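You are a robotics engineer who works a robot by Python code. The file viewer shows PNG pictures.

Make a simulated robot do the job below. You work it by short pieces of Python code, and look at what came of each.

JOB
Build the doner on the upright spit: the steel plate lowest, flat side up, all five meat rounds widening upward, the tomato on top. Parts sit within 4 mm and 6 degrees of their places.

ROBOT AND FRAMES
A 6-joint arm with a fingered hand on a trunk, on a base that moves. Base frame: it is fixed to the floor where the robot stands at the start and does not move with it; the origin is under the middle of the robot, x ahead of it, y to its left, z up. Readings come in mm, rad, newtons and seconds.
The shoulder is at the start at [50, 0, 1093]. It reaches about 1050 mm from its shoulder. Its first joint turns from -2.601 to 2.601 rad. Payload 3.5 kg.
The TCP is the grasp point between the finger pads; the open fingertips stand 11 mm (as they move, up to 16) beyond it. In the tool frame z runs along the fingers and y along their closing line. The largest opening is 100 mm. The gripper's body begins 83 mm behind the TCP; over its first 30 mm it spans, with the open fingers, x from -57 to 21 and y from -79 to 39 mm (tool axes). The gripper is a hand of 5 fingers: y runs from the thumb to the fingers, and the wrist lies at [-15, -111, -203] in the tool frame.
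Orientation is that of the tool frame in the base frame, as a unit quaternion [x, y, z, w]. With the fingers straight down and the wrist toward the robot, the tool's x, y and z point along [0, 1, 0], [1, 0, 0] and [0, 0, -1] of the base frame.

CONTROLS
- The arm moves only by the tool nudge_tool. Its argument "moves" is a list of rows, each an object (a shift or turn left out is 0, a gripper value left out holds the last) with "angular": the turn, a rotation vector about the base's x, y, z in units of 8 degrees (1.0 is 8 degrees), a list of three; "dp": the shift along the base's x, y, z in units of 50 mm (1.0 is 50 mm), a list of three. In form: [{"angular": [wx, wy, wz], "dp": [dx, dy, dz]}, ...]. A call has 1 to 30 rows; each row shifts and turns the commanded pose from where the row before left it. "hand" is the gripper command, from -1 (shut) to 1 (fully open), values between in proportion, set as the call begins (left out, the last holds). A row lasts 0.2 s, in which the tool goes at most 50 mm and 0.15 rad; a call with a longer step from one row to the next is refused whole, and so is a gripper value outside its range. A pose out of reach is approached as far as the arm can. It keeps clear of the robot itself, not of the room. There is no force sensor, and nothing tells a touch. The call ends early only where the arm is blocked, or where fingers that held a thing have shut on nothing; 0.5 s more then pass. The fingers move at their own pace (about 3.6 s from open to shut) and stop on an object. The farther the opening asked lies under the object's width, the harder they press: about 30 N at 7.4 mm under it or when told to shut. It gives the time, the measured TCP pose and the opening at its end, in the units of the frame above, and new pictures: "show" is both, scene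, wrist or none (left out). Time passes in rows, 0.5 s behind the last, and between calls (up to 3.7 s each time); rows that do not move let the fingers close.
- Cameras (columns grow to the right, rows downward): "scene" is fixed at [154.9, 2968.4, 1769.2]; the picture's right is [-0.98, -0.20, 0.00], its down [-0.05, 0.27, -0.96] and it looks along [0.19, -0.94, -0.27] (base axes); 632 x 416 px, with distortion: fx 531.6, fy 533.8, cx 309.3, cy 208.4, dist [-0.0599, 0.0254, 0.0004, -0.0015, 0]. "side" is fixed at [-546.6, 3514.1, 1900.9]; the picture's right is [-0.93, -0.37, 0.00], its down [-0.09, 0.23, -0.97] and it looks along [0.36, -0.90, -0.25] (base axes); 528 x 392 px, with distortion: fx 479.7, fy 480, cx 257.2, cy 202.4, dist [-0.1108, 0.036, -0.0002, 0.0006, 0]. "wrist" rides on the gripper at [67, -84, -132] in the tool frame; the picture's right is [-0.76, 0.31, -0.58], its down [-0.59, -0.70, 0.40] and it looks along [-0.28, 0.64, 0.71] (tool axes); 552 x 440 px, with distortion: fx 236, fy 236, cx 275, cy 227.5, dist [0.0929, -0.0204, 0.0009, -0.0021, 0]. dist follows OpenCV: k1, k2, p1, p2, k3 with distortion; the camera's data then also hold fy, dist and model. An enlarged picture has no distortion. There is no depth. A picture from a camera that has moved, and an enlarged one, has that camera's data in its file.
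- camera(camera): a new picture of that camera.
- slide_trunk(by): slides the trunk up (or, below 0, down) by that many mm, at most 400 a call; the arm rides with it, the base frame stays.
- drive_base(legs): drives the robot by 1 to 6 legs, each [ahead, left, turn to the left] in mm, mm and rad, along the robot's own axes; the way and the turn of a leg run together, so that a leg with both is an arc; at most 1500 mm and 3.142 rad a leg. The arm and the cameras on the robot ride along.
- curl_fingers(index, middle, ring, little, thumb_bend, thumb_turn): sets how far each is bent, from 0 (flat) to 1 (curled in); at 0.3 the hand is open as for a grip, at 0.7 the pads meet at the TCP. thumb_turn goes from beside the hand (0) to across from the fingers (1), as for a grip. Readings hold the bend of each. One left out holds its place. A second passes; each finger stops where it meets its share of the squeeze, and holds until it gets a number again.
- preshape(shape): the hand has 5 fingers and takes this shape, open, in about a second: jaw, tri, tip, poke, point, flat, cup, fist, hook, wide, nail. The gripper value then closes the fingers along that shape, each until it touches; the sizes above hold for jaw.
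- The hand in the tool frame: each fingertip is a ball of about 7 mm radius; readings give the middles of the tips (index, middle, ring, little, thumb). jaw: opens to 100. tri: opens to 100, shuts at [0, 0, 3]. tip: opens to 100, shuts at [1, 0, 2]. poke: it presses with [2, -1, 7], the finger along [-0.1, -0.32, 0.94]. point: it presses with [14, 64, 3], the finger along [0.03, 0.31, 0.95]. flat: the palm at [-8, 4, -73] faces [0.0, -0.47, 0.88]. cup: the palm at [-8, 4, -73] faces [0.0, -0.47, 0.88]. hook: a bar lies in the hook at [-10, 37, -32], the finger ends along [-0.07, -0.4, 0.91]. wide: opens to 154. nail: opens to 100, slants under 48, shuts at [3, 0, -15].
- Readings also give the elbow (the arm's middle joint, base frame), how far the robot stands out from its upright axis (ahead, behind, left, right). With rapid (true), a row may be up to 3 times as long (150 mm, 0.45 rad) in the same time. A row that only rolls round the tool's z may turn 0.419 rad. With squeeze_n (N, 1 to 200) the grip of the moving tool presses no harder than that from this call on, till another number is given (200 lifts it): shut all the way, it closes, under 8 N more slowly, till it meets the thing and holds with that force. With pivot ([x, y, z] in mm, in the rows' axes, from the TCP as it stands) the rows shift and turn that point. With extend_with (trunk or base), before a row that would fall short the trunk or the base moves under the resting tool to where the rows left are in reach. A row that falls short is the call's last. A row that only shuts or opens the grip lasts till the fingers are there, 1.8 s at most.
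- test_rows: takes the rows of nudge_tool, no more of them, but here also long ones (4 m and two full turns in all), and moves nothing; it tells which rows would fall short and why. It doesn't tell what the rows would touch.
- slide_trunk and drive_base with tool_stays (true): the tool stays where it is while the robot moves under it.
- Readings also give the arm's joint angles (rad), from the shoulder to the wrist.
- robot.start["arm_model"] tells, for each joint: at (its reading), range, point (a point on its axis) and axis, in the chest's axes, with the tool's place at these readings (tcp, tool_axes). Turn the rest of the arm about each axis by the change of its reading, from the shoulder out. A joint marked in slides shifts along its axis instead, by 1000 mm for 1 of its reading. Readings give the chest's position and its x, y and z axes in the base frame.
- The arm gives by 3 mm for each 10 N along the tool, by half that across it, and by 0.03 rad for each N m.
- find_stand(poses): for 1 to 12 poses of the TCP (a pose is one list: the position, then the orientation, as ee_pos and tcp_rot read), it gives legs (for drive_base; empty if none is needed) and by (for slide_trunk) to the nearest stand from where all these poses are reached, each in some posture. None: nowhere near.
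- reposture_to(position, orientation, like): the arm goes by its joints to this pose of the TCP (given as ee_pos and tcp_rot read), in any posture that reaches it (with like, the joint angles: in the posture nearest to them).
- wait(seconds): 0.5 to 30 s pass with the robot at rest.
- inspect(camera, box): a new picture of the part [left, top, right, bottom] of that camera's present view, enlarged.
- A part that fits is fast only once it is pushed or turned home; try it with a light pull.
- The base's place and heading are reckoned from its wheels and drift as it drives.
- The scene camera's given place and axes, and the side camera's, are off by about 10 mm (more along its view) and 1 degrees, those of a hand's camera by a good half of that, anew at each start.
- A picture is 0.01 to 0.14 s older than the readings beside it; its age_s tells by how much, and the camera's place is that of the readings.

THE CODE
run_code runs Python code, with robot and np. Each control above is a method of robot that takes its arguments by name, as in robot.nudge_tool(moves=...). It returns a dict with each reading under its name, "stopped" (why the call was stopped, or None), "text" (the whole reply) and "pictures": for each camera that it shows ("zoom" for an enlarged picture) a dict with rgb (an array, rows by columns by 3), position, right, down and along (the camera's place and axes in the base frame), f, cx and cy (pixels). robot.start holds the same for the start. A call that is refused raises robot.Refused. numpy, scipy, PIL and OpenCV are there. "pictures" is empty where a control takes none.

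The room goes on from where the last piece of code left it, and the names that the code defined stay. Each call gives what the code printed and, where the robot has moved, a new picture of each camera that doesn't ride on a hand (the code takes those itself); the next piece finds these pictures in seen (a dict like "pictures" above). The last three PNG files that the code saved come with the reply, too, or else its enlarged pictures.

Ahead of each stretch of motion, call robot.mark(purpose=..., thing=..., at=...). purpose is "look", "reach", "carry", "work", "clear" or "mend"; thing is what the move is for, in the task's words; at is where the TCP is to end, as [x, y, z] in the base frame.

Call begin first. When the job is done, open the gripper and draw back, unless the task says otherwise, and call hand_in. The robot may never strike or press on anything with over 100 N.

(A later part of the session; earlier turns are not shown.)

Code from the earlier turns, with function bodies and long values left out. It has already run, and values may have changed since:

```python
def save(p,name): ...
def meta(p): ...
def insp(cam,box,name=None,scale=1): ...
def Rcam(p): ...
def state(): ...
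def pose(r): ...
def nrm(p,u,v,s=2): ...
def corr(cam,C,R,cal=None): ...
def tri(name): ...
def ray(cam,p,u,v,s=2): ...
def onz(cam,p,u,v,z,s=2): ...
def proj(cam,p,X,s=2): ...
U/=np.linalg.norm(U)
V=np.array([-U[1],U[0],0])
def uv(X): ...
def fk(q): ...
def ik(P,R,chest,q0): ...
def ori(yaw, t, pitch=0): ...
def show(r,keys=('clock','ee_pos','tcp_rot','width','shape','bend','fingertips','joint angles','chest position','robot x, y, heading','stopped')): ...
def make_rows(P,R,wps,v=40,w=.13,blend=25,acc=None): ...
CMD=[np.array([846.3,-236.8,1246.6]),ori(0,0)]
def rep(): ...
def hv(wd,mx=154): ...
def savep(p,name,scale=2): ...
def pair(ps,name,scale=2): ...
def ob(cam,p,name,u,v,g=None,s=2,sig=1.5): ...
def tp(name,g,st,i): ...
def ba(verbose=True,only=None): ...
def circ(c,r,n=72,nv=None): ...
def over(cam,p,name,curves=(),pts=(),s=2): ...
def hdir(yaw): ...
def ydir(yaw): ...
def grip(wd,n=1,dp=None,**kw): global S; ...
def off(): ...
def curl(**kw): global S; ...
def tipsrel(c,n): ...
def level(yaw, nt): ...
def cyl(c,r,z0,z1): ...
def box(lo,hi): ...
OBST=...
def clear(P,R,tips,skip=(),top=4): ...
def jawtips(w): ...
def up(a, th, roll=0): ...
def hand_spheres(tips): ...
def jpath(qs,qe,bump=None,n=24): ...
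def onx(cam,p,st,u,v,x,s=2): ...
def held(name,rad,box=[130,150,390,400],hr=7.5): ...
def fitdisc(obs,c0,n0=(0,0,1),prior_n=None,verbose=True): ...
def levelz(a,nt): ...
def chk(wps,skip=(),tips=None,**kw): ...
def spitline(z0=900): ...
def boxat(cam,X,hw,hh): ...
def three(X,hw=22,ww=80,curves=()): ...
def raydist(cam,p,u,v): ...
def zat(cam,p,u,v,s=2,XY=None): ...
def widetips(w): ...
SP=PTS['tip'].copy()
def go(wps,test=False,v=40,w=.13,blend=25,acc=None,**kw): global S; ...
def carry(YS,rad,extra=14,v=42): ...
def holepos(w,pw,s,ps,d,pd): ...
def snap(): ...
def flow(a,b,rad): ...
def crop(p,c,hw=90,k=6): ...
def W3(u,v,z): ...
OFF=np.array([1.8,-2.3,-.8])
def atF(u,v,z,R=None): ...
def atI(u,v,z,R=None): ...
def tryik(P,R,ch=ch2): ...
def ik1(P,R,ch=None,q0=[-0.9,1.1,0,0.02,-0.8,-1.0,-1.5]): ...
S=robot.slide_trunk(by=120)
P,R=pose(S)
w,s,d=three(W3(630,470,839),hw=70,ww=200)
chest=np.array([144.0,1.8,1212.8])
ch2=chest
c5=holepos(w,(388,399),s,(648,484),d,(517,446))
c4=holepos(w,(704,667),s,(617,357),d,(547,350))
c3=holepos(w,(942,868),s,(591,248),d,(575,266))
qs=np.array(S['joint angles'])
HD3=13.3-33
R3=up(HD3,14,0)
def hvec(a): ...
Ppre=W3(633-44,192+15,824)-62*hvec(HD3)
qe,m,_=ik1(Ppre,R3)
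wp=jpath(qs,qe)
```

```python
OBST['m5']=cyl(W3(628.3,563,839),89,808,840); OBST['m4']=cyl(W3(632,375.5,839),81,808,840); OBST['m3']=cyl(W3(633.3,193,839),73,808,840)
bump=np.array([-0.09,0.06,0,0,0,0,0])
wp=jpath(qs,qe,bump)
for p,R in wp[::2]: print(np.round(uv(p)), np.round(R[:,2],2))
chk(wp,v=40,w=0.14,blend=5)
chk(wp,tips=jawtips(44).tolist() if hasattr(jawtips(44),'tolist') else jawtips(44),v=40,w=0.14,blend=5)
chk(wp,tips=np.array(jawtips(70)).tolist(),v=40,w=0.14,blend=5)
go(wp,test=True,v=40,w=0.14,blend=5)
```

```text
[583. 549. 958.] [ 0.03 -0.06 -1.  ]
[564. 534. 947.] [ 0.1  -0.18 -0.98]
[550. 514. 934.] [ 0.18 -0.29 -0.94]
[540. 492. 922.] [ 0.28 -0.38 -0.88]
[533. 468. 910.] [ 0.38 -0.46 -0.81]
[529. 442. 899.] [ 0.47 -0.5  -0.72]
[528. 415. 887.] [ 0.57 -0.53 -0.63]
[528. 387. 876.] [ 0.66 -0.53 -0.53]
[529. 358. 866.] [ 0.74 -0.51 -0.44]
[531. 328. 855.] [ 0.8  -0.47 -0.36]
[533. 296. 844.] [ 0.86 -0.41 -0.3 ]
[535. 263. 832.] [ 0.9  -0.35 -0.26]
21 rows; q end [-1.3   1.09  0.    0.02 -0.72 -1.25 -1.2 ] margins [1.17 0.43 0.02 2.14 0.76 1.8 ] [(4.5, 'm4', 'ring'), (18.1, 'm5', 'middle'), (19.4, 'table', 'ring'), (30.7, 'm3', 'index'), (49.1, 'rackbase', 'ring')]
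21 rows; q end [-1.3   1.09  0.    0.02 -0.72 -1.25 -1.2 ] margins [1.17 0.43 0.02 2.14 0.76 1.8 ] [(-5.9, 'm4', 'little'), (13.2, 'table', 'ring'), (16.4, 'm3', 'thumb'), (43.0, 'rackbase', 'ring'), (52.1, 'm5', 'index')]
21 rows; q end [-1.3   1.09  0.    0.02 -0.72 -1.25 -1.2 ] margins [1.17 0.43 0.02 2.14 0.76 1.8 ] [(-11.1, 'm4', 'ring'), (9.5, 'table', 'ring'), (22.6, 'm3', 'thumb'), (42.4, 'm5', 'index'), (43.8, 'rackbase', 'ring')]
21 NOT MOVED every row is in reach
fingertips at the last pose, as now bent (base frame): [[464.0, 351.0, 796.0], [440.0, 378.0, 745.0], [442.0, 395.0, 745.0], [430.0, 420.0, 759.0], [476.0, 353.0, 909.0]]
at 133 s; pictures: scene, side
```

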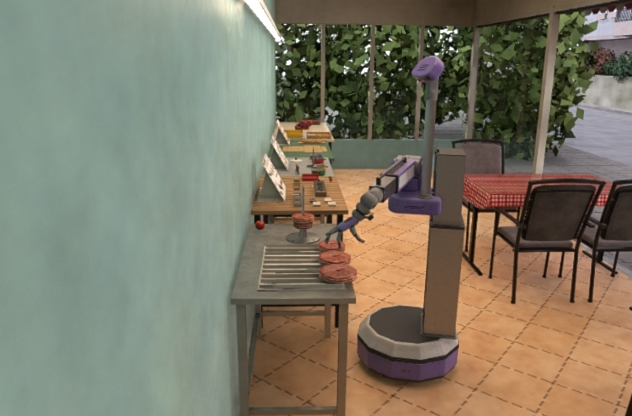

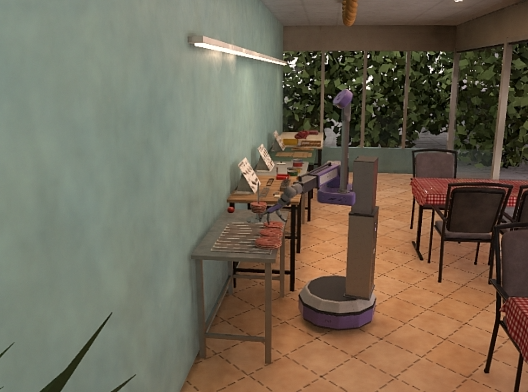

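```python
Ppre=W3(530,236,826)-OFF
qe,m,_=ik1(Ppre,R3); print(qe,m,uv(Ppre))
bump=np.array([-0.16,0.07,0,0,0,0,0])
wp=jpath(qs,qe,bump)
wp[-1]=(Ppre,R3)
for p,R in wp[::2]: print(np.round(uv(p)), np.round(R[:,2],2))
chk(wp,v=40,w=0.14,blend=5)
for ww_ in (44,70,100):
    chk(wp,tips=np.array(jawtips(ww_)).tolist(),v=40,w=0.14,blend=5)
go(wp,test=True,v=40,w=0.14,blend=5)
```

```text
[-1.31  1.09  0.    0.01 -0.72 -1.25 -1.19] [1.25 0.43 0.01 2.14 0.75 1.81] [528.78 238.65 826.8 ]
[573. 556. 959.] [ 0.03 -0.06 -1.  ]
[542. 548. 950.] [ 0.1  -0.17 -0.98]
[521. 533. 939.] [ 0.2  -0.28 -0.94]
[505. 513. 927.] [ 0.3  -0.36 -0.88]
[496. 491. 916.] [ 0.4  -0.42 -0.81]
[491. 466. 905.] [ 0.51 -0.46 -0.73]
[490. 439. 893.] [ 0.61 -0.48 -0.63]
[493. 410. 882.] [ 0.69 -0.48 -0.54]
[499. 378. 871.] [ 0.77 -0.46 -0.45]
[506. 344. 860.] [ 0.83 -0.43 -0.37]
[514. 308. 848.] [ 0.87 -0.38 -0.3 ]
[522. 267. 836.] [ 0.91 -0.34 -0.26]
21 rows; q end [-1.31  1.09  0.    0.01 -0.72 -1.25 -1.19] margins [1.09 0.43 0.01 2.14 0.75 1.81] [(32.7, 'm5', 'ring'), (34.5, 'm4', 'ring'), (36.6, 'table', 'index'), (36.9, 'm3', 'index'), (68.1, 'rackbase', 'index')]
21 rows; q end [-1.31  1.09  0.    0.01 -0.72 -1.25 -1.19] margins [1.09 0.43 0.01 2.14 0.75 1.81] [(15.1, 'm4', 'little'), (21.2, 'table', 'ring'), (23.6, 'm3', 'thumb'), (51.6, 'rackbase', 'ring'), (67.1, 'm5', 'index')]
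21 rows; q end [-1.31  1.09  0.    0.01 -0.72 -1.25 -1.19] margins [1.09 0.43 0.01 2.14 0.75 1.81] [(14.2, 'm4', 'little'), (18.1, 'table', 'ring'), (29.1, 'm3', 'thumb'), (53.5, 'rackbase', 'ring'), (57.4, 'm5', 'middle')]
21 rows; q end [-1.31  1.09  0.    0.01 -0.72 -1.25 -1.19] margins [1.09 0.43 0.01 2.14 0.75 1.81] [(15.0, 'm4', 'ring'), (20.6, 'table', 'ring'), (39.2, 'm3', 'thumb'), (44.9, 'm5', 'middle'), (57.2, 'rackbase', 'ring')]
21 NOT MOVED every row is in reach
fingertips at the last pose, as now bent (base frame): [[457.0, 347.0, 799.0], [432.0, 374.0, 748.0], [434.0, 391.0, 748.0], [423.0, 416.0, 762.0], [468.0, 349.0, 911.0]]
at 133 s; pictures: scene, side
```

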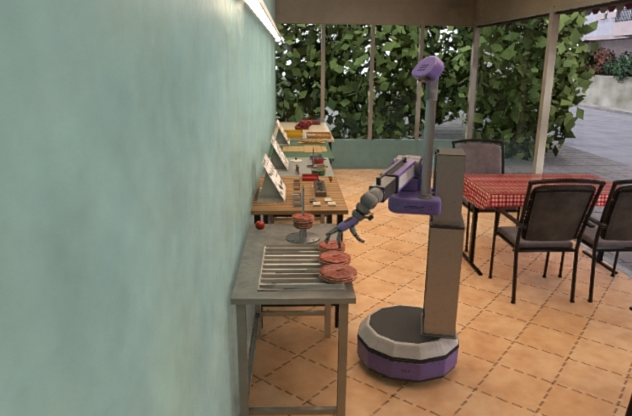

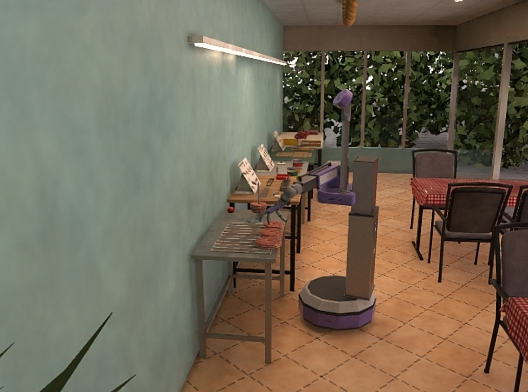

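```python
robot.mark(purpose='reach',thing='third meat round',at=[float(x) for x in W3(589,207,826)])
ok=go(wp,v=40,w=0.14,blend=5,hand=-0.14)
print(S['shape'],S['width'])
P,R=pose(S)
w,s,d=three(W3(545,225,815),hw=32,ww=110,curves=[circ(P+R@np.array(t),7) for t in S['fingertips']])
```

```text
t 137.9 pos [464.4 352.4 826.1] err [ 4.72 -1.52 -0.7 ] [-0.01 -0.12 -0.03] w 66.2 q [-1.306, 1.086, 0.0, 0.014, -0.726, -1.244, -1.192] chest [142.9, 2.0, 1213.5]
  tips [[6.1, 39.9, 4.3], [-10.8, 40.1, 4.4], [-26.7, 41.4, -0.1], [-42.2, 40.6, -14.9], [0.3, -40.3, 3.1]] [0.43, 0.44, 0.43, 0.43, 0.44, 0.99]
wide 66.2
at 138 s; pictures: scene, side, a.png, b.png, c.png
```

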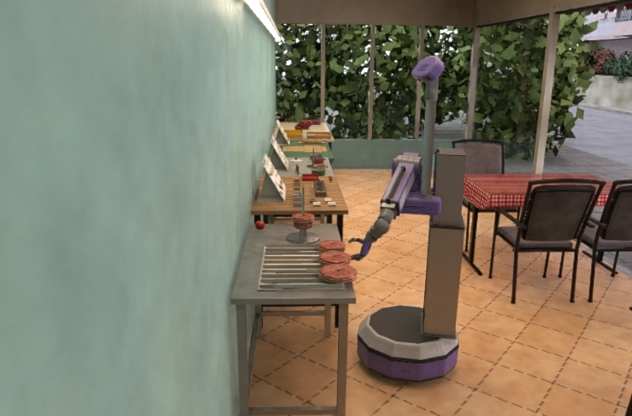

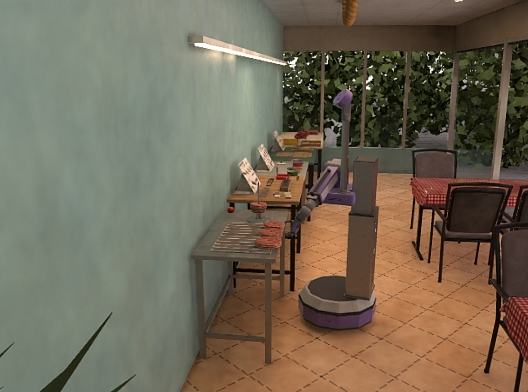

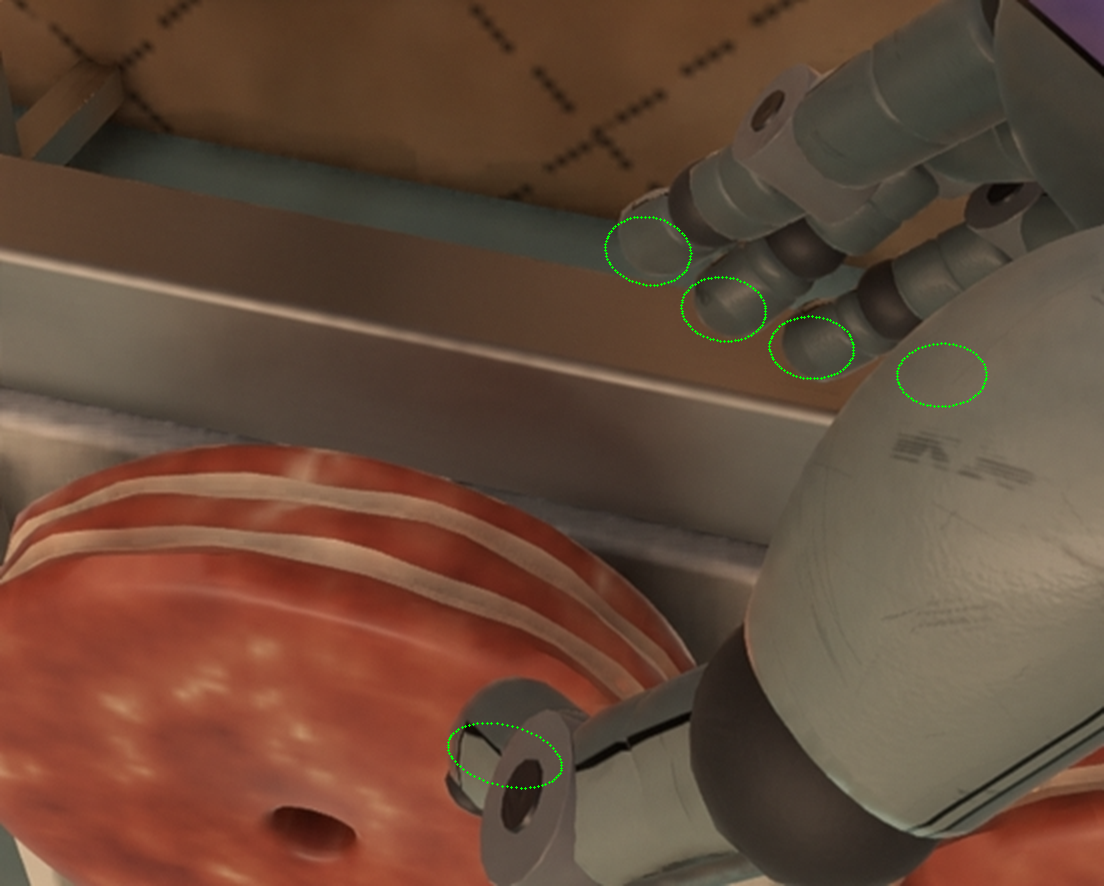

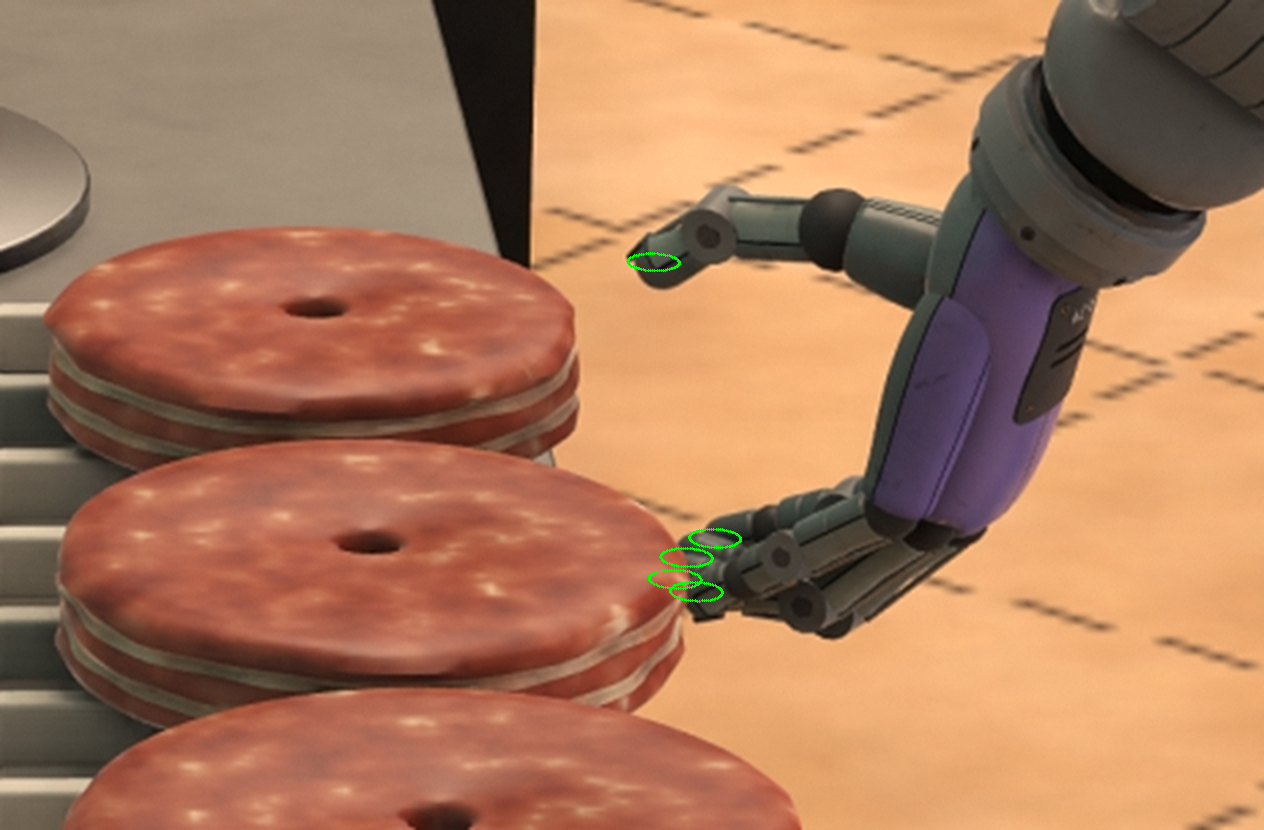

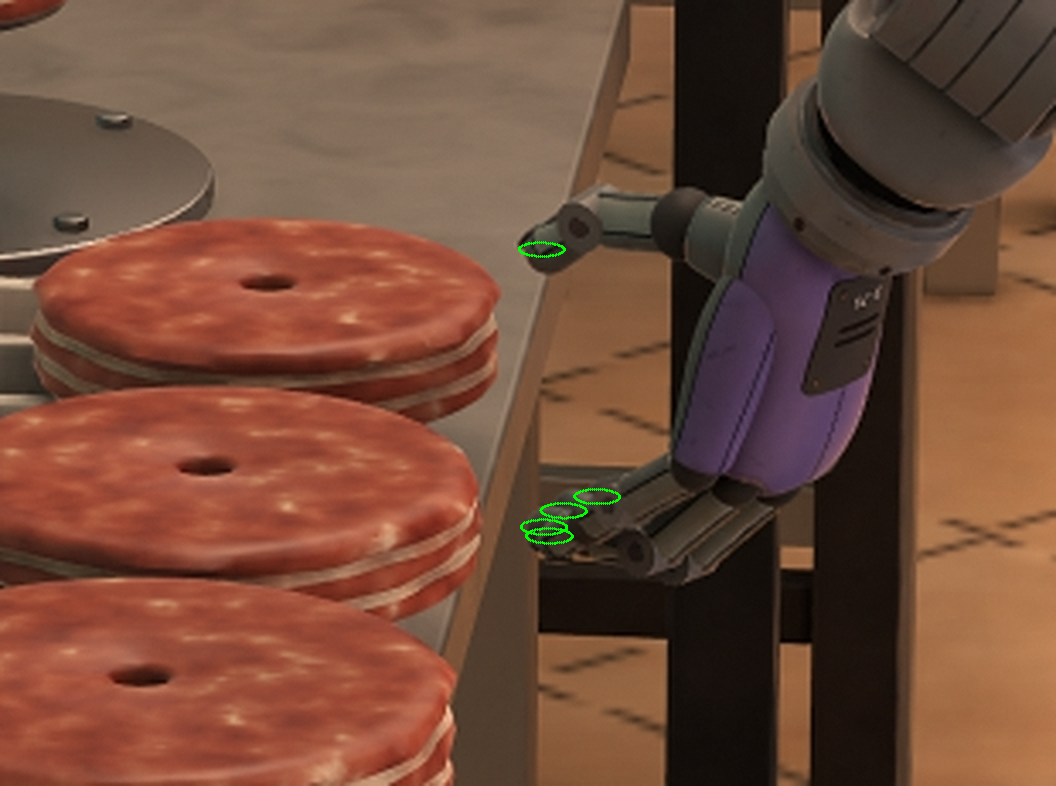

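```python
def ontoolx(cam,p,u,v,x):
    o,dv=ray(cam,p,u,v)
    P,R=pose(S)
    o=R.T@(o-P); dv=R.T@dv
    return o+dv*(x-o[0])/dv[0]
print('ring PIP',ontoolx('scene',s,803,607,-34),ontoolx('side',d,635,551,-34))
print('little PIP',ontoolx('scene',s,781,556,-49.5))
print('mid PIP bottom',ontoolx('scene',s,835,638,-17),ontoolx('side',d,672,585,-17))
print('ring PIP bottom',ontoolx('scene',s,803,632,-34))
print('thumb IP',ontoolx('scene',s,708,236,-8),ontoolx('side',d,580,229,-8))
print('index PIP',ontoolx('wrist',w,768,110,13.5), 'ring PIP',ontoolx('wrist',w,1002,193,-20))
print('index tip',ontoolx('wrist',w,658,236,6.1),'mid',ontoolx('wrist',w,731,302,-10.8),'ring',ontoolx('wrist',w,818,343,-26.7))
print('little knuckle',ontoolx('scene',s,893,515,-46),'ring kn',ontoolx('scene',s,930,525,-30))
print('thumb tip',ontoolx('scene',s,661,262,0.3),ontoolx('side',d,546,249,0.3))
print('hole',uv(onz('wrist',w,314,834,839.2)), 'edge',uv(onz('wrist',w,0,256,779.5)),uv(onz('wrist',w,830,421,779.5)))
c3=holepos(w,(314,834),s,(315,307),d,(267,283)); print(uv(c3))
print(uv(P), off())
```

```text
ring PIP [-34.    48.59 -41.63] [-34.    48.08 -40.58]
little PIP [-49.5   29.66 -46.89]
mid PIP bottom [-17.    62.68 -39.79] [-17.    63.13 -38.32]
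ring PIP bottom [-34.    55.54 -40.15]
thumb IP [ -8.   -48.7  -19.91] [ -8.   -47.72 -20.59]
index PIP [ 13.5   43.12 -31.3 ] ring PIP [-20.    47.12 -44.3 ]
index tip [ 6.1  42.79  2.95] mid [-10.8   41.19   2.92] ring [-26.7   42.01  -1.48]
little knuckle [-46.    20.88 -80.73] ring kn [-30.    28.7  -82.24]
thumb tip [  0.3  -40.23   0.86] [  0.3  -40.4    1.39]
hole [631.22 194.08 839.2 ] edge [561.73 112.68 779.5 ] [561.4  272.32 779.5 ]
hole [571.25 334.06 839.09] rel spit [-207.08  229.01 -255.85] tool [-18.8  -38.22 100.54]
[632.78 193.65 839.09]
[533.03 236.09 826.1 ] [ 4.72 -1.52 -0.7 ]
at 138 s; pictures: none, as the robot has not moved
```

```python
def fingers(wd):
    f=lambda a,b,c: np.array([np.interp(wd,[20,44,66],[a[i],b[i],c[i]]) for i in range(3)])
    return {
     'index':[f((6,17,3),(6,29,4),(6,40,4.3)),f((6.5,26,-31),(6.5,34,-31),(7,42,-30)),np.array([8,27,-77.])],
     'middle':[f((-11,17,4.5),(-11,29,4.6),(-11,40,4.4)),f((-11,41.5,-30),(-11,49,-34),(-11,55,-38)),np.array([-11,32,-80.])],
     'ring':[f((-27,18,0.5),(-27,30,0.5),(-27,41.4,0)),f((-27,35,-35),(-27,42,-38),(-27,48,-40)),np.array([-28,29,-81.])],
     'little':[f((-43,19,-12),(-43,30,-13),(-42,40.6,-15)),f((-43,17,-46),(-43,23,-46),(-43,30,-46)),np.array([-45,21,-80.])],
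     'thumb':[f((0,-18,3.5),(0,-29.5,3.5),(0,-40.3,3)),f((0,-29,-17),(0,-39,-18),(0,-48,-19)),f((0,-40,-55),(0,-42,-56),(0,-45,-57))]}
def sdbox(p,lo,hi):
    c=(np.array(lo)+hi)/2; h=(np.array(hi)-lo)/2
    q=np.abs(p-c)-h
    return np.linalg.norm(np.maximum(q,0),axis=-1)+np.minimum(q.max(-1),0)
def sdcyl(p,c,r,z0,z1):
    q=np.stack([np.hypot(p[...,0]-c[0],p[...,1]-c[1])-r,np.abs(p[...,2]-(z0+z1)/2)-(z1-z0)/2],-1)
    return np.linalg.norm(np.maximum(q,0),axis=-1)+np.minimum(q.max(-1),0)
M_uv=np.array([U,V,[0,0,1]]) if len(U)==3 else np.array([[U[0],U[1],0],[V[0],V[1],0],[0,0,1]])
def fclear(Puv,R,wd,discs):
    out={}
    for nm,(a,b,c) in fingers(wd).items():
        t=np.linspace(0,1,12)[:,None]
        pts=np.vstack([a+(b-a)*t,b+(c-b)*t]); r=np.r_[np.linspace(7,7.5,12),np.linspace(7.5,9,12)]
        p=Puv+pts@(M_uv@R).T
        tb=(sdbox(p,[562,-500,740],[1100,1000,779.5])-r).min()
        rk=(sdbox(p,[598,80,770],[998,660,788])-r).min()
        rb=min((sdbox(p,[610,98+60*i,770],[988,108+60*i,808])-r).min() for i in range(10))
        ds=min((sdcyl(p,c_,r_,808,840)-r).min() for c_,r_ in discs)
        out[nm]=np.round([tb,min(rk,rb),ds],1).tolist()
    return out
def pinchpose(c,hd,th,x,h,z,roll=0):
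    # disc centre lies h ahead of the TCP and at tool-x = x ; hd in table degrees
    a=np.radians(hd); hh=np.array([np.cos(a),np.sin(a)]); xx=np.array([np.sin(a),-np.cos(a)])
    p=np.array(c)-h*hh-x*xx
    return np.array([p[0],p[1],z]),up(13.3+hd,th,roll)
C3=(633,193.5)
for x,h in ((-5,46),(-12,42),(-12,38),(-20,40),(-20,35),(-28,35)):
    for th in (10,14,18):
        Pu,R_=pinchpose(C3,-36,th,x,h,825.5)
        q,m,_=ik1(W3(*Pu),R_)
        o=fclear(Pu,R_,42,[(C3,73)])
        print(x,h,th,np.round(Pu),'sl',round(q[3],3),{k[:2]:v for k,v in o.items()})
```

```text
-5 46 10 [593. 216. 826.] sl 0.043 {'in': [10.7, 6.3, 2.8], 'mi': [-3.3, 1.1, 3.9], 'ri': [4.3, 0.4, 4.1], 'li': [12.6, 4.1, 1.6], 'th': [66.5, 39.6, 6.0]}
-5 46 14 [593. 216. 826.] sl 0.037 {'in': [10.9, 7.5, 1.2], 'mi': [-0.3, 2.0, 3.8], 'ri': [7.4, 1.7, 3.8], 'li': [13.9, 5.4, 1.1], 'th': [65.8, 38.8, 5.3]}
-5 46 18 [593. 216. 826.] sl 0.032 {'in': [11.2, 8.9, -0.5], 'mi': [2.9, 2.7, 3.5], 'ri': [10.8, 2.7, 3.0], 'li': [15.3, 6.8, 0.5], 'th': [65.1, 38.0, 4.6]}
-12 42 10 [592. 208. 826.] sl 0.036 {'in': [10.7, 6.9, 2.8], 'mi': [-3.3, 1.4, 3.9], 'ri': [4.3, 0.6, 4.1], 'li': [12.6, 4.1, -1.2], 'th': [66.5, 41.6, 6.0]}
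-12 42 14 [592. 208. 826.] sl 0.031 {'in': [10.9, 8.2, 0.9], 'mi': [-0.3, 2.3, 3.8], 'ri': [7.4, 1.7, 3.8], 'li': [13.9, 5.4, -2.1], 'th': [65.8, 41.0, 5.3]}
-12 42 18 [592. 208. 826.] sl 0.026 {'in': [11.2, 9.6, -1.0], 'mi': [3.0, 2.9, 3.5], 'ri': [10.8, 2.7, 3.0], 'li': [15.3, 6.8, -3.2], 'th': [65.1, 40.4, 4.6]}
-12 38 10 [595. 206. 826.] sl 0.036 {'in': [10.7, 4.7, 2.6], 'mi': [-3.3, 0.1, 3.9], 'ri': [4.3, -3.3, 4.1], 'li': [12.6, 4.1, -2.6], 'th': [66.5, 41.7, 6.0]}
-12 38 14 [595. 206. 826.] sl 0.031 {'in': [10.9, 5.8, 0.5], 'mi': [-0.3, 1.3, 3.8], 'ri': [7.4, -1.3, 3.8], 'li': [13.9, 5.4, -3.9], 'th': [65.8, 41.3, 5.3]}
-12 38 18 [595. 206. 826.] sl 0.026 {'in': [11.2, 7.1, -1.7], 'mi': [2.9, 2.2, 3.5], 'ri': [10.8, 0.6, 2.9], 'li': [15.3, 6.8, -5.1], 'th': [65.1, 40.8, 4.6]}
-20 40 10 [589. 201. 826.] sl 0.029 {'in': [10.7, 9.3, 2.8], 'mi': [-3.3, 2.6, 3.9], 'ri': [4.3, 1.2, 4.1], 'li': [12.6, 4.1, -3.0], 'th': [66.5, 45.1, 6.0]}
-20 40 14 [589. 201. 826.] sl 0.024 {'in': [10.9, 10.7, 0.9], 'mi': [0.1, 3.3, 3.8], 'ri': [7.4, 2.1, 3.8], 'li': [13.9, 5.4, -4.5], 'th': [65.8, 44.7, 5.3]}
-20 40 18 [589. 201. 826.] sl 0.019 {'in': [11.2, 12.2, -0.8], 'mi': [3.7, 4.3, 3.5], 'ri': [10.8, 2.8, 3.0], 'li': [15.3, 6.9, -5.5], 'th': [65.1, 44.1, 4.6]}
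-20 35 10 [593. 198. 826.] sl 0.029 {'in': [10.7, 6.2, 2.6], 'mi': [-3.3, 1.1, 3.9], 'ri': [4.3, -2.1, 4.1], 'li': [12.6, 4.1, -5.0], 'th': [66.5, 45.5, 6.0]}
-20 35 14 [593. 198. 826.] sl 0.024 {'in': [10.9, 7.5, 0.4], 'mi': [-0.3, 2.0, 3.8], 'ri': [7.4, -0.5, 3.8], 'li': [13.9, 5.4, -6.2], 'th': [65.8, 44.1, 5.3]}
-20 35 18 [593. 198. 826.] sl 0.019 {'in': [11.2, 8.9, -1.7], 'mi': [2.9, 2.7, 3.5], 'ri': [10.8, 1.1, 2.9], 'li': [15.3, 6.8, -7.0], 'th': [65.1, 42.7, 4.6]}
-28 35 10 [588. 191. 826.] sl 0.022 {'in': [10.7, 9.9, 2.7], 'mi': [-3.2, 2.8, 3.9], 'ri': [4.3, 1.3, 4.1], 'li': [12.6, 4.1, -5.6], 'th': [66.5, 43.9, 6.0]}
-28 35 14 [588. 191. 826.] sl 0.017 {'in': [10.9, 11.3, 0.8], 'mi': [0.4, 3.6, 3.8], 'ri': [7.4, 2.2, 3.8], 'li': [13.9, 5.4, -7.5], 'th': [65.8, 42.5, 5.3]}
-28 35 18 [588. 191. 826.] sl 0.012 {'in': [11.2, 12.8, -1.1], 'mi': [3.8, 4.6, 3.5], 'ri': [10.8, 2.8, 2.9], 'li': [15.3, 6.9, -8.6], 'th': [65.1, 41.0, 4.6]}
at 138 s; pictures: none, as the robot has not moved
```

```python
from scipy.optimize import minimize
def minc(o): return min(min(v) for v in o.values())
def bestpinch(C,rad,hd,x,h,wd=42,others=()):
    best=None
    for th in range(8,24,2):
        for roll in (-6,-3,0,3,6):
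            for z in np.arange(821,828.1,1):
                Pu,R_=pinchpose(C,hd,th,x,h,z,roll)
                o=fclear(Pu,R_,wd,[(C,rad)]+list(others)); m=minc(o)
                if best is None or m>best[0]: best=(m,th,roll,z,o)
    return best
for x,h in ((-5,45),(-10,44),(-15,42)):
    b=bestpinch(C3,73,-34,x,h); print(x,h,b)
```

```text
-5 45 (0.9, 18, 0, np.float64(824.0), {'index': [9.7, 8.0, 0.9], 'middle': [1.6, 1.3, 5.0], 'ring': [9.3, 1.2, 4.5], 'little': [13.8, 5.3, 1.4], 'thumb': [63.6, 36.9, 3.1]})
-10 44 (0.4, 16, -3, np.float64(825.0), {'index': [10.8, 10.2, 0.4], 'middle': [1.2, 2.5, 4.7], 'ring': [7.3, 0.7, 5.3], 'little': [12.0, 3.6, 0.8], 'thumb': [64.9, 39.3, 4.4]})
-15 42 (-0.3, 14, -6, np.float64(826.0), {'index': [12.1, 11.8, -0.3], 'middle': [0.8, 3.5, 4.2], 'ring': [5.4, 0.2, 5.8], 'little': [10.2, 2.2, 0.6], 'thumb': [66.2, 41.8, 5.7]})
at 138 s; pictures: none, as the robot has not moved
```

```python
OFF=np.array([2.8,-1.8,-0.7])
def PP(C,hd,th,x,h,z,roll=0):
    Pu,R_=pinchpose(C,hd,th,x,h,z,roll); return (W3(*Pu)-OFF,R_)
for h in (90,80,70,60,56):
    Pu,R_=pinchpose(C3,-34,16,-9,h,824,-2); print(h,np.round(Pu),minc(fclear(Pu,R_,42,[(C3,73),((632,375.5),81)])),minc(fclear(Pu,R_,54,[(C3,73)])))
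wps=[PP(C3,-34,16,-9,57,824.5,-2)]
ok=go(wps,v=7,acc=2.2,hand=hv(42))
P,R=pose(S); print(uv(P))
for t in S['fingertips']: print(np.round(uv(P+R@np.array(t)),1))
w,s,d=three(W3(575,215,812),hw=28,ww=100,curves=[circ(P+R@np.array(t),7) for t in S['fingertips']])
```

```text
90 [553. 236. 824.] 5.1 3.0
80 [562. 231. 824.] 3.5 2.7
70 [570. 225. 824.] 3.5 1.5
60 [578. 220. 824.] 3.5 0.2
56 [582. 217. 824.] 2.7 -0.4
t 140.2 pos [515.2 345.6 824.5] err [ 3.01 -1.89 -0.7 ] [-0.03 -0.4  -0.12] w 42.0 q [-1.18, 1.105, 0.0, 0.028, -0.707, -1.204, -1.325] chest [143.1, 2.0, 1213.5]
  tips [[5.8, 27.9, 4.4], [-10.7, 28.0, 4.2], [-26.4, 29.0, 1.0], [-41.6, 30.1, -12.5], [-0.5, -28.7, 3.1]] [0.53, 0.54, 0.53, 0.54, 0.53, 1.0]
[580.9  217.78 824.5 ]
[574.5 214.  796.6]
[583.4 227.9 796.1]
[589.3 242.8 795.5]
[586.7 262.9 797.6]
[590.6 213.  851.3]
at 140 s; pictures: scene, side, a.png, b.png, c.png
```

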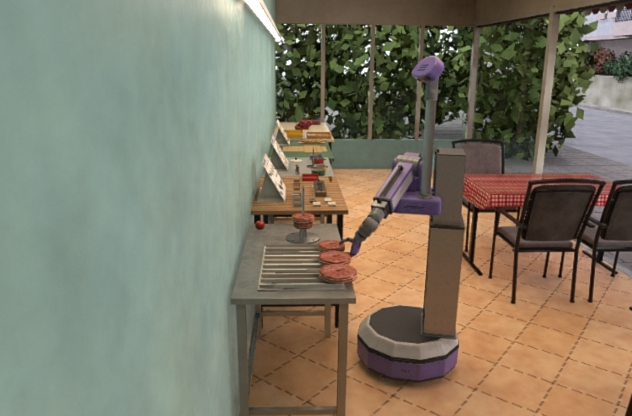

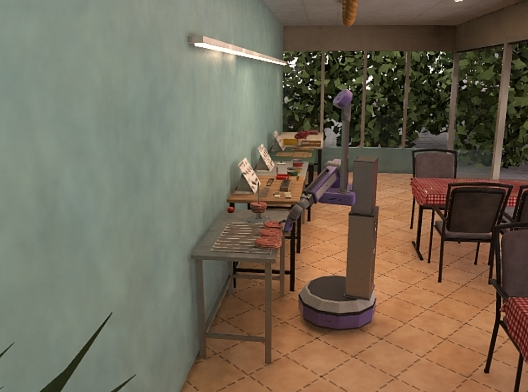

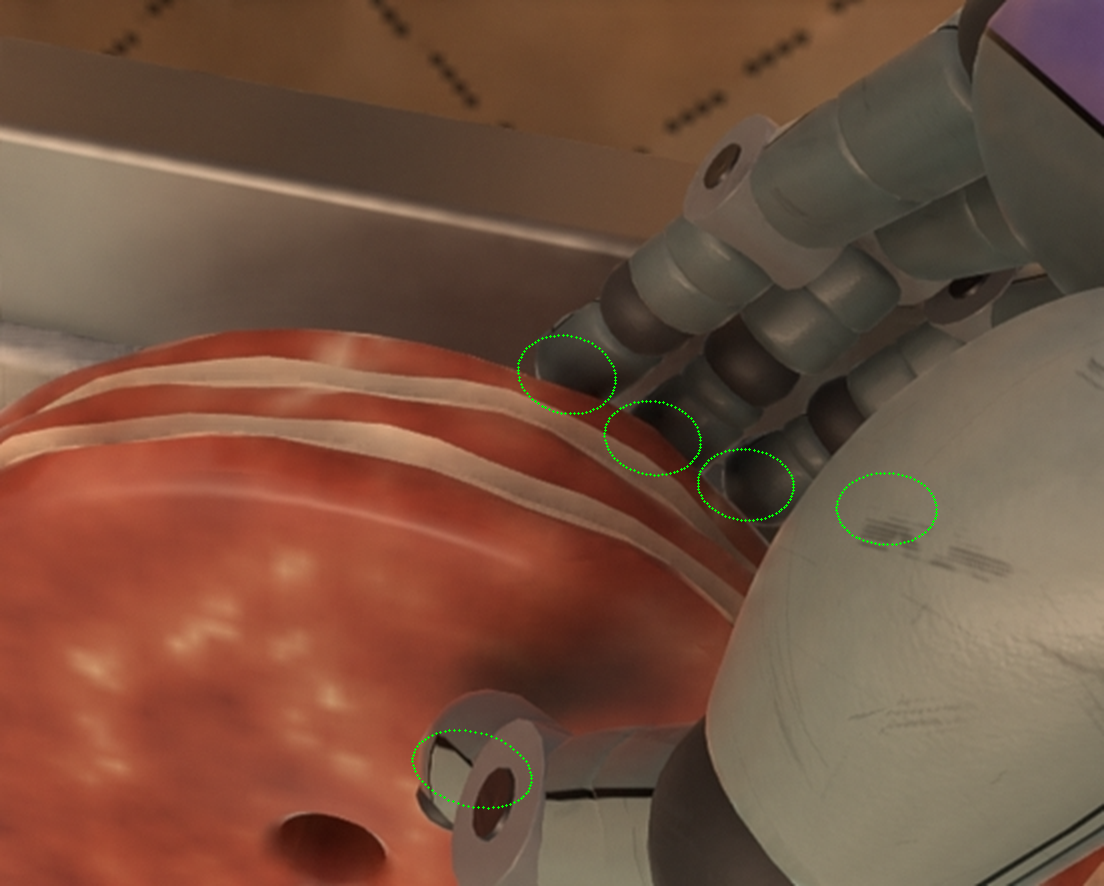

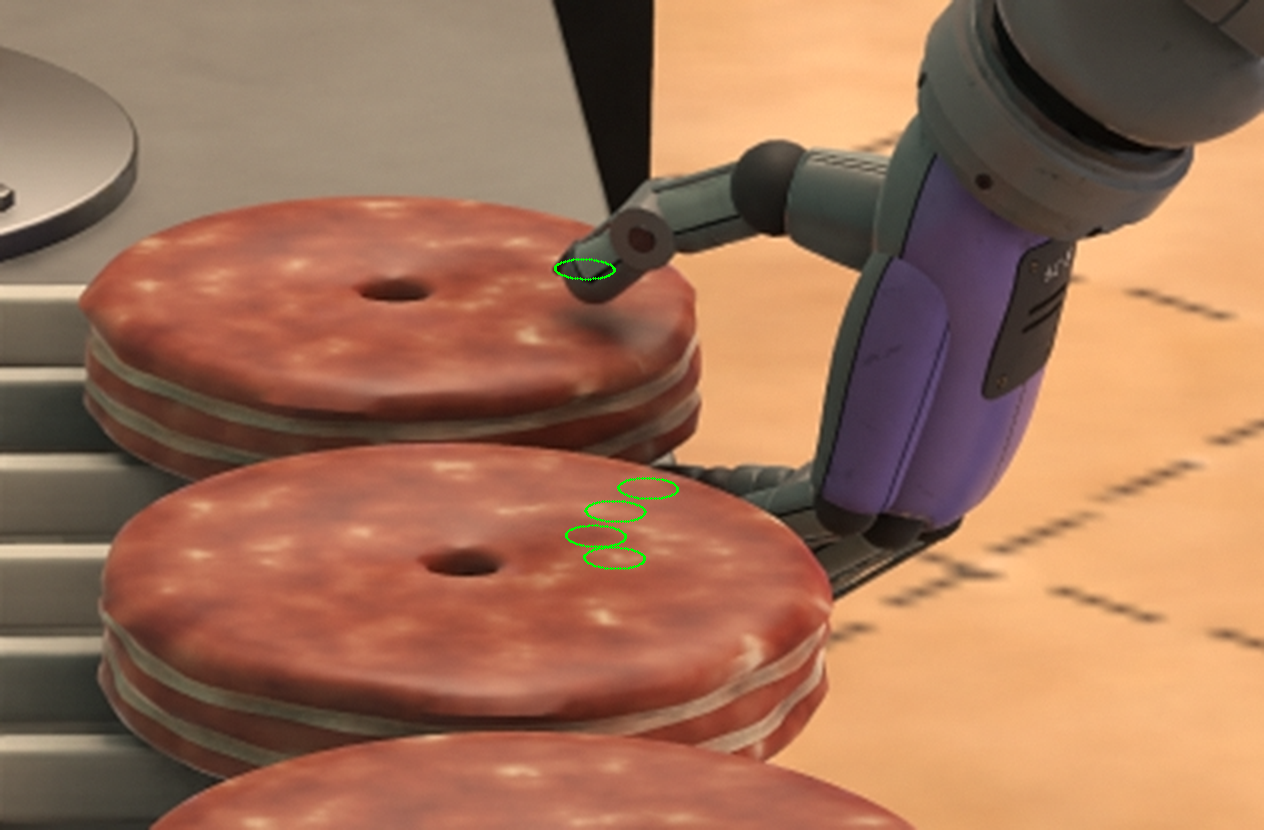

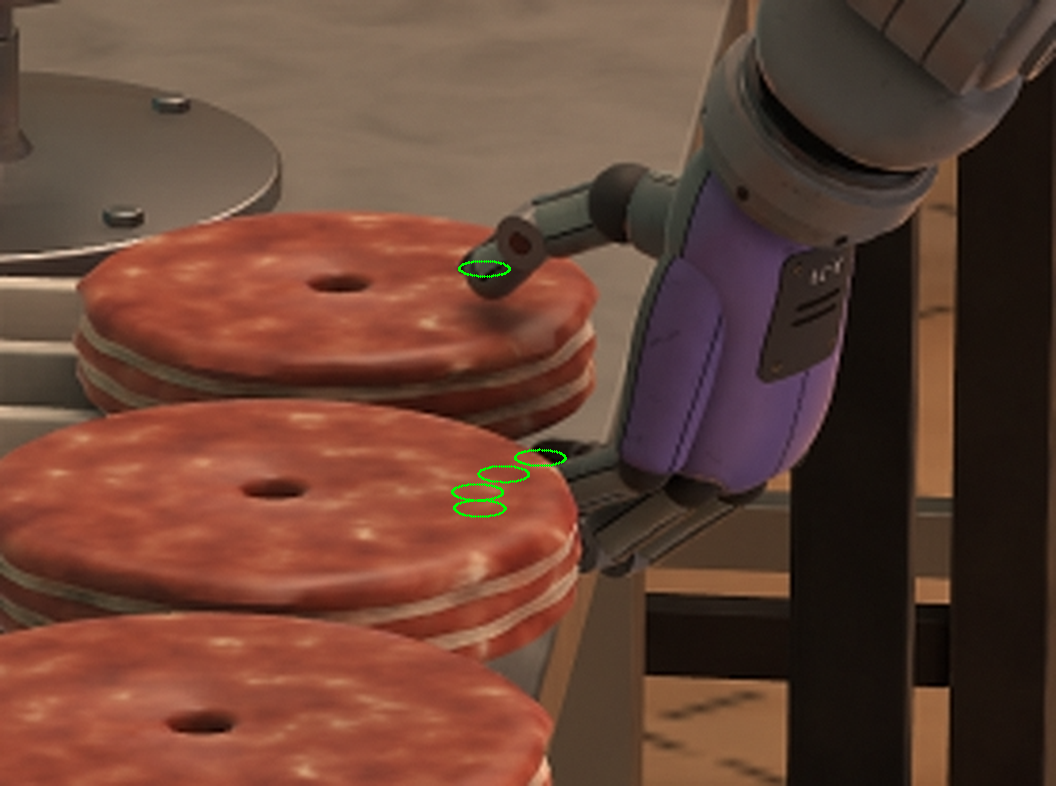

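```python
for a in ((16,44,825.5,42),(8,45,831,39),(0,48,836,36)):
    Pu,R_=pinchpose(C3,-34,a[0],-9,a[1],a[2],-2); print(a,fclear(Pu,R_,a[3],[((632,375.5),81)]))
ok=go([PP(C3,-34,16,-9,44,825.7,-2)],v=5,acc=3)
if ok:
    ok=go([PP(C3,-34,8,-9,45,831,-2),PP(C3,-34,0,-9,48,836.5,-1)],v=5,w=0.07,blend=1,hand=hv(36))
if ok:
    grip(22,n=1)
P,R=pose(S); print(uv(P))
for t in S['fingertips']: print(np.round(uv(P+R@np.array(t)),1))
w,s,d=three(W3(610,205,830),hw=45,ww=150,curves=[circ(P+R@np.array(t),7) for t in S['fingertips']])
```

```text
(16, 44, 825.5, 42) {'index': [11.2, 9.7, 78.4], 'middle': [1.5, 2.7, 60.8], 'ring': [8.2, 1.6, 44.1], 'little': [13.2, 4.7, 27.1], 'thumb': [65.5, 39.6, 78.8]}
(8, 45, 831, 39) {'index': [16.8, 12.9, 78.4], 'middle': [1.3, 6.0, 60.8], 'ring': [8.1, 3.2, 43.9], 'little': [17.4, 8.9, 27.0], 'thumb': [70.8, 45.0, 77.7]}
(0, 48, 836, 36) {'index': [18.2, 18.5, 78.3], 'middle': [2.1, 5.7, 61.0], 'ring': [8.4, 2.3, 44.1], 'little': [21.7, 13.2, 27.1], 'thumb': [75.2, 50.1, 76.4]}
t 141.4 pos [526.4 340.4 827.8] err [ 2.05 -2.49  1.4 ] [-0.03 -0.4  -0.12] w 42.0 q [-1.152, 1.11, 0.0, 0.026, -0.71, -1.192, -1.347] chest [143.1, 2.0, 1213.5]
  tips [[5.8, 27.9, 4.4], [-10.7, 28.0, 4.2], [-26.4, 29.0, 1.0], [-41.6, 30.1, -12.5], [-0.5, -28.7, 3.1]] [0.53, 0.54, 0.53, 0.54, 0.53, 1.0]
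6 NOT MOVED would fall short: row 4, 5 (row 4: the arm would meet the robot's body; short by 3.0 mm and 0.07 rad; the last pose is in reach with the trunk moved by -50.0 mm; with extend_with the robot looks for a place from which the rows are in reach)
fingertips at the last pose, as now bent (base frame): [[525.0, 335.0, 808.0], [531.0, 351.0, 808.0], [534.0, 367.0, 806.0], [527.0, 385.0, 805.0], [526.0, 342.0, 865.0]]
[590.6  210.14 827.8 ]
[584.2 206.4 799.9]
[593.1 220.2 799.4]
[599.  235.2 798.8]
[596.4 255.2 800.9]
[600.3 205.3 854.6]
at 141 s; pictures: scene, side, a.png, b.png, c.png
```

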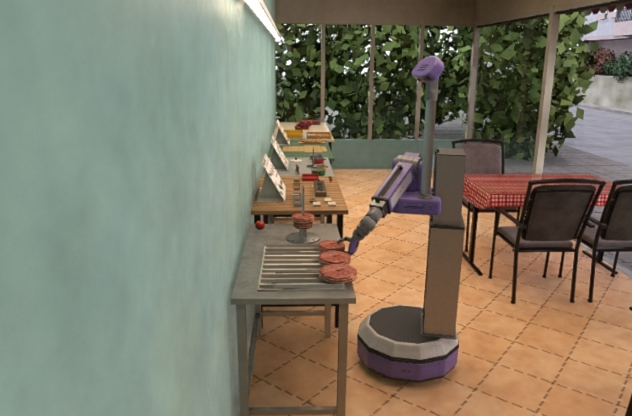

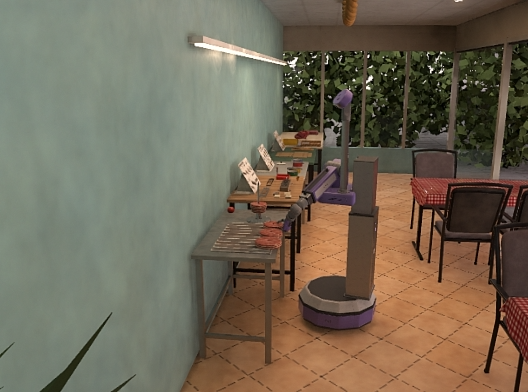

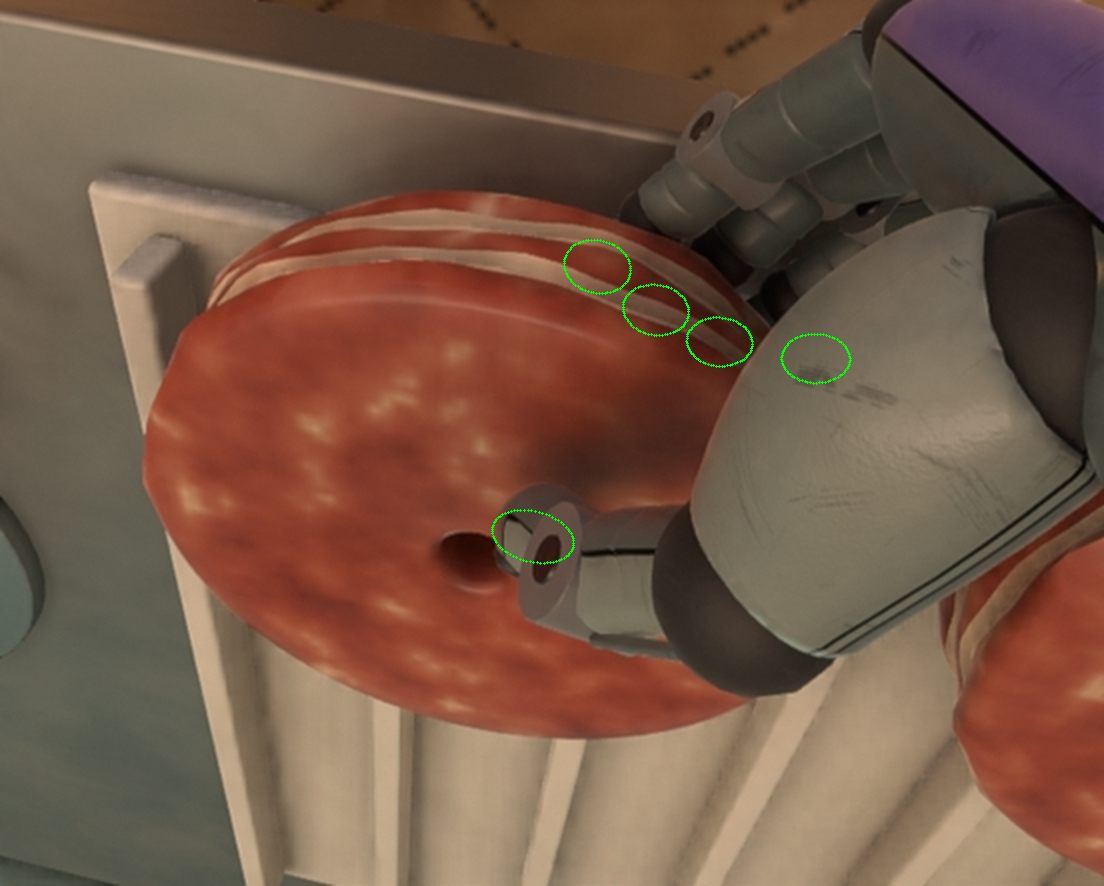

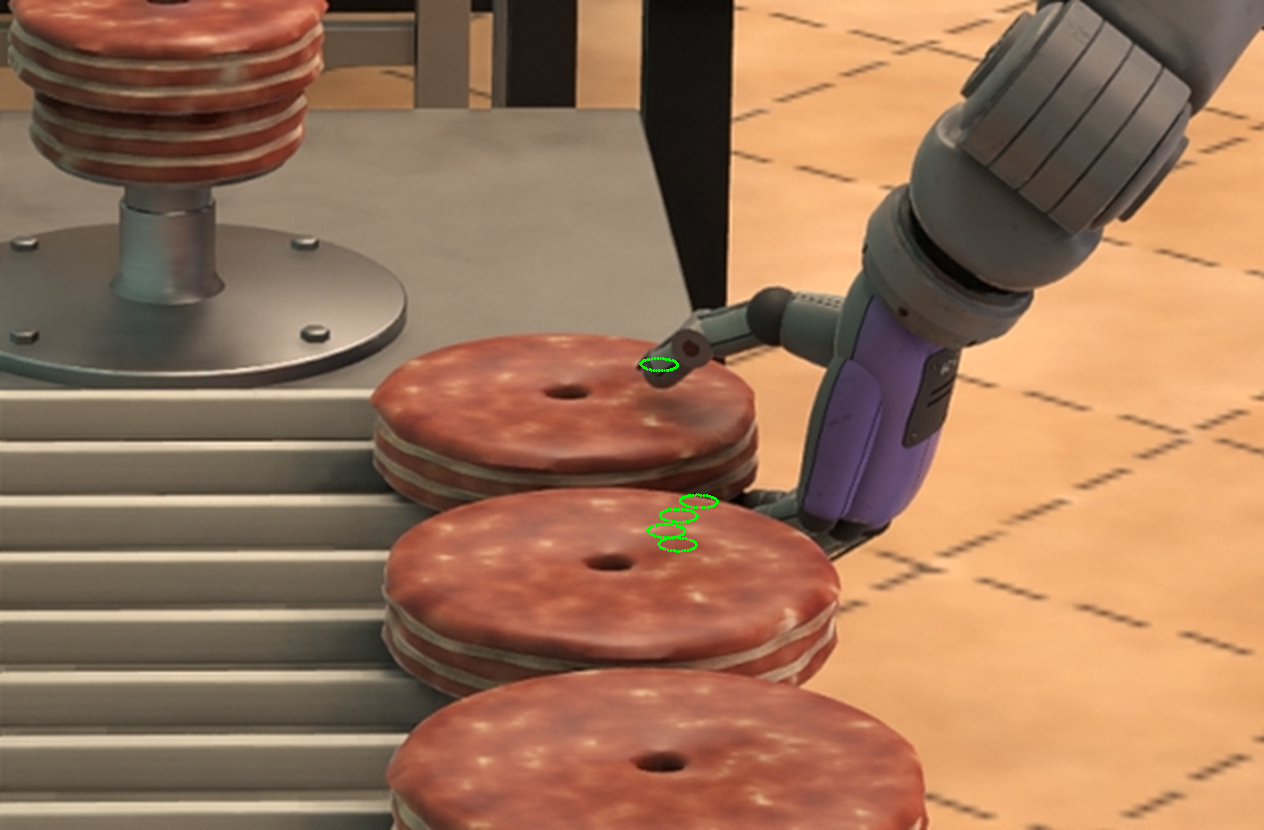

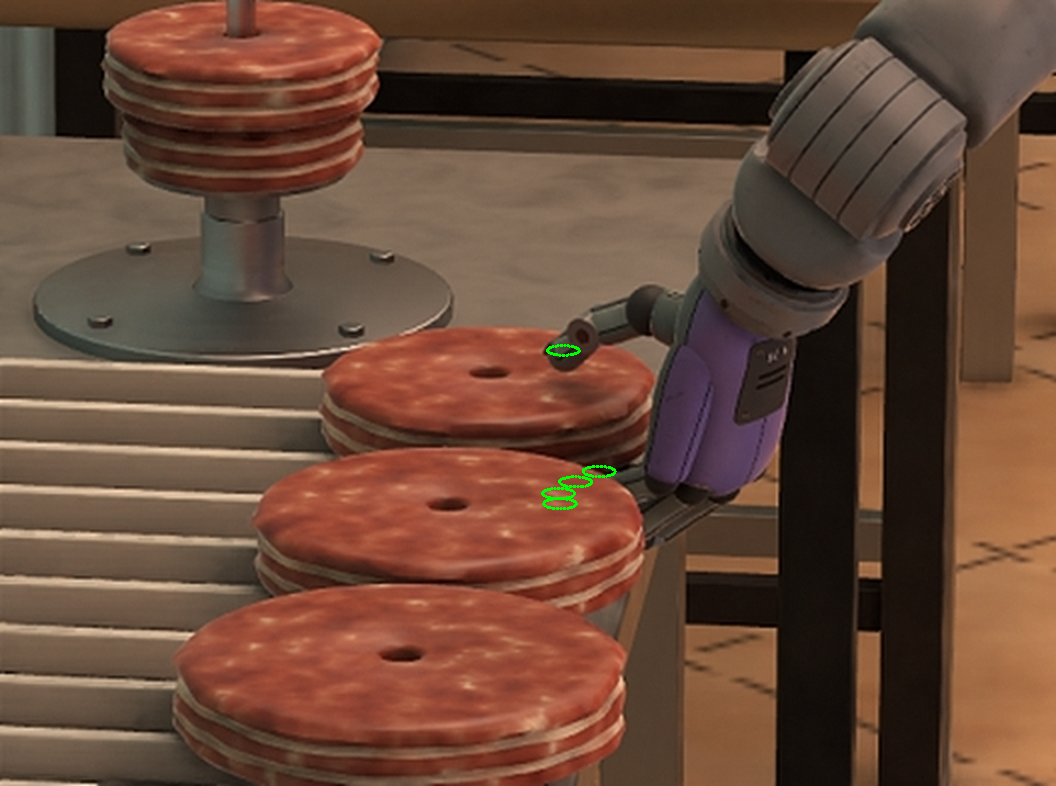

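```python
from scipy.spatial.transform import Rotation as Rot
def trow(wps):
    p,R=CMD; rows=[]
    for p2,R2 in wps:
        R2=R if R2 is None else R2
        rows.append({'dp':[float(x) for x in (p2-p)/50],'angular':[float(x) for x in np.degrees(Rot.from_matrix(R2@R.T).as_rotvec())/8]}); p,R=p2,R2
    return robot.test_rows(moves=rows)['text'].split('\n')[0]
for th,z in ((8,831),(6,833),(4,834),(4,840),(2,840),(0,836.5),(0,845),(0,850),(-6,870),(-6,880),(-10,900)):
    a=PP(C3,-34,th,-9,46,z,-1)
    q,m,_=ik1(a[0]+OFF,a[1])
    print(th,z,np.round(q,3).tolist(),trow([a])[:110])
```

```text
8 831 [-1.199, 1.076, 0.0, 0.034, -0.847, -1.231, -1.228] every row is in reach
6 833 [-1.21, 1.068, 0.0, 0.036, -0.881, -1.246, -1.204] would fall short: row 1 (row 1: the arm would meet the robot's body; short by 2.0 mm and 0.052 rad; the last p
4 834 [-1.22, 1.058, 0.0, 0.039, -0.914, -1.26, -1.18] would fall short: row 1 (row 1: the arm would meet the robot's body; short by 4.0 mm and 0.087 rad; the last p
4 840 [-1.22, 1.069, 0.0, 0.036, -0.912, -1.266, -1.188] would fall short: row 1 (row 1: the arm would meet the robot's body; short by 4.0 mm and 0.052 rad; the last p
2 840 [-1.229, 1.057, 0.0, 0.04, -0.945, -1.28, -1.163] would fall short: row 1 (row 1: the arm would meet the robot's body; short by 6.0 mm and 0.105 rad; the last p
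0 836.5 [-1.238, 1.04, 0.0, 0.045, -0.979, -1.291, -1.134] would fall short: row 1 (row 1: the arm would meet the robot's body; short by 6.0 mm and 0.157 rad; the last p
0 845 [-1.238, 1.054, 0.0, 0.041, -0.976, -1.299, -1.146] would fall short: row 1 (row 1: the arm would meet the robot's body; short by 9.0 mm and 0.14 rad; the last po
0 850 [-1.238, 1.062, 0.0, 0.038, -0.974, -1.303, -1.153] would fall short: row 1 (row 1: the arm would meet the robot's body; short by 9.0 mm and 0.105 rad; the last p
-6 870 [-1.261, 1.059, 0.0, 0.039, -1.063, -1.365, -1.116] would fall short: row 1 (row 1: the arm would meet the robot's body; short by 15.0 mm and 0.14 rad; the last p
-6 880 [-1.261, 1.076, 0.0, 0.035, -1.06, -1.373, -1.131] would fall short: row 1 (row 1: the arm would meet the robot's body; short by 4.0 mm and 0.035 rad; the last p
-10 900 [-1.273, 1.085, 0.0, 0.033, -1.117, -1.418, -1.122] every row is in reach
at 141 s; pictures: scene, side
```

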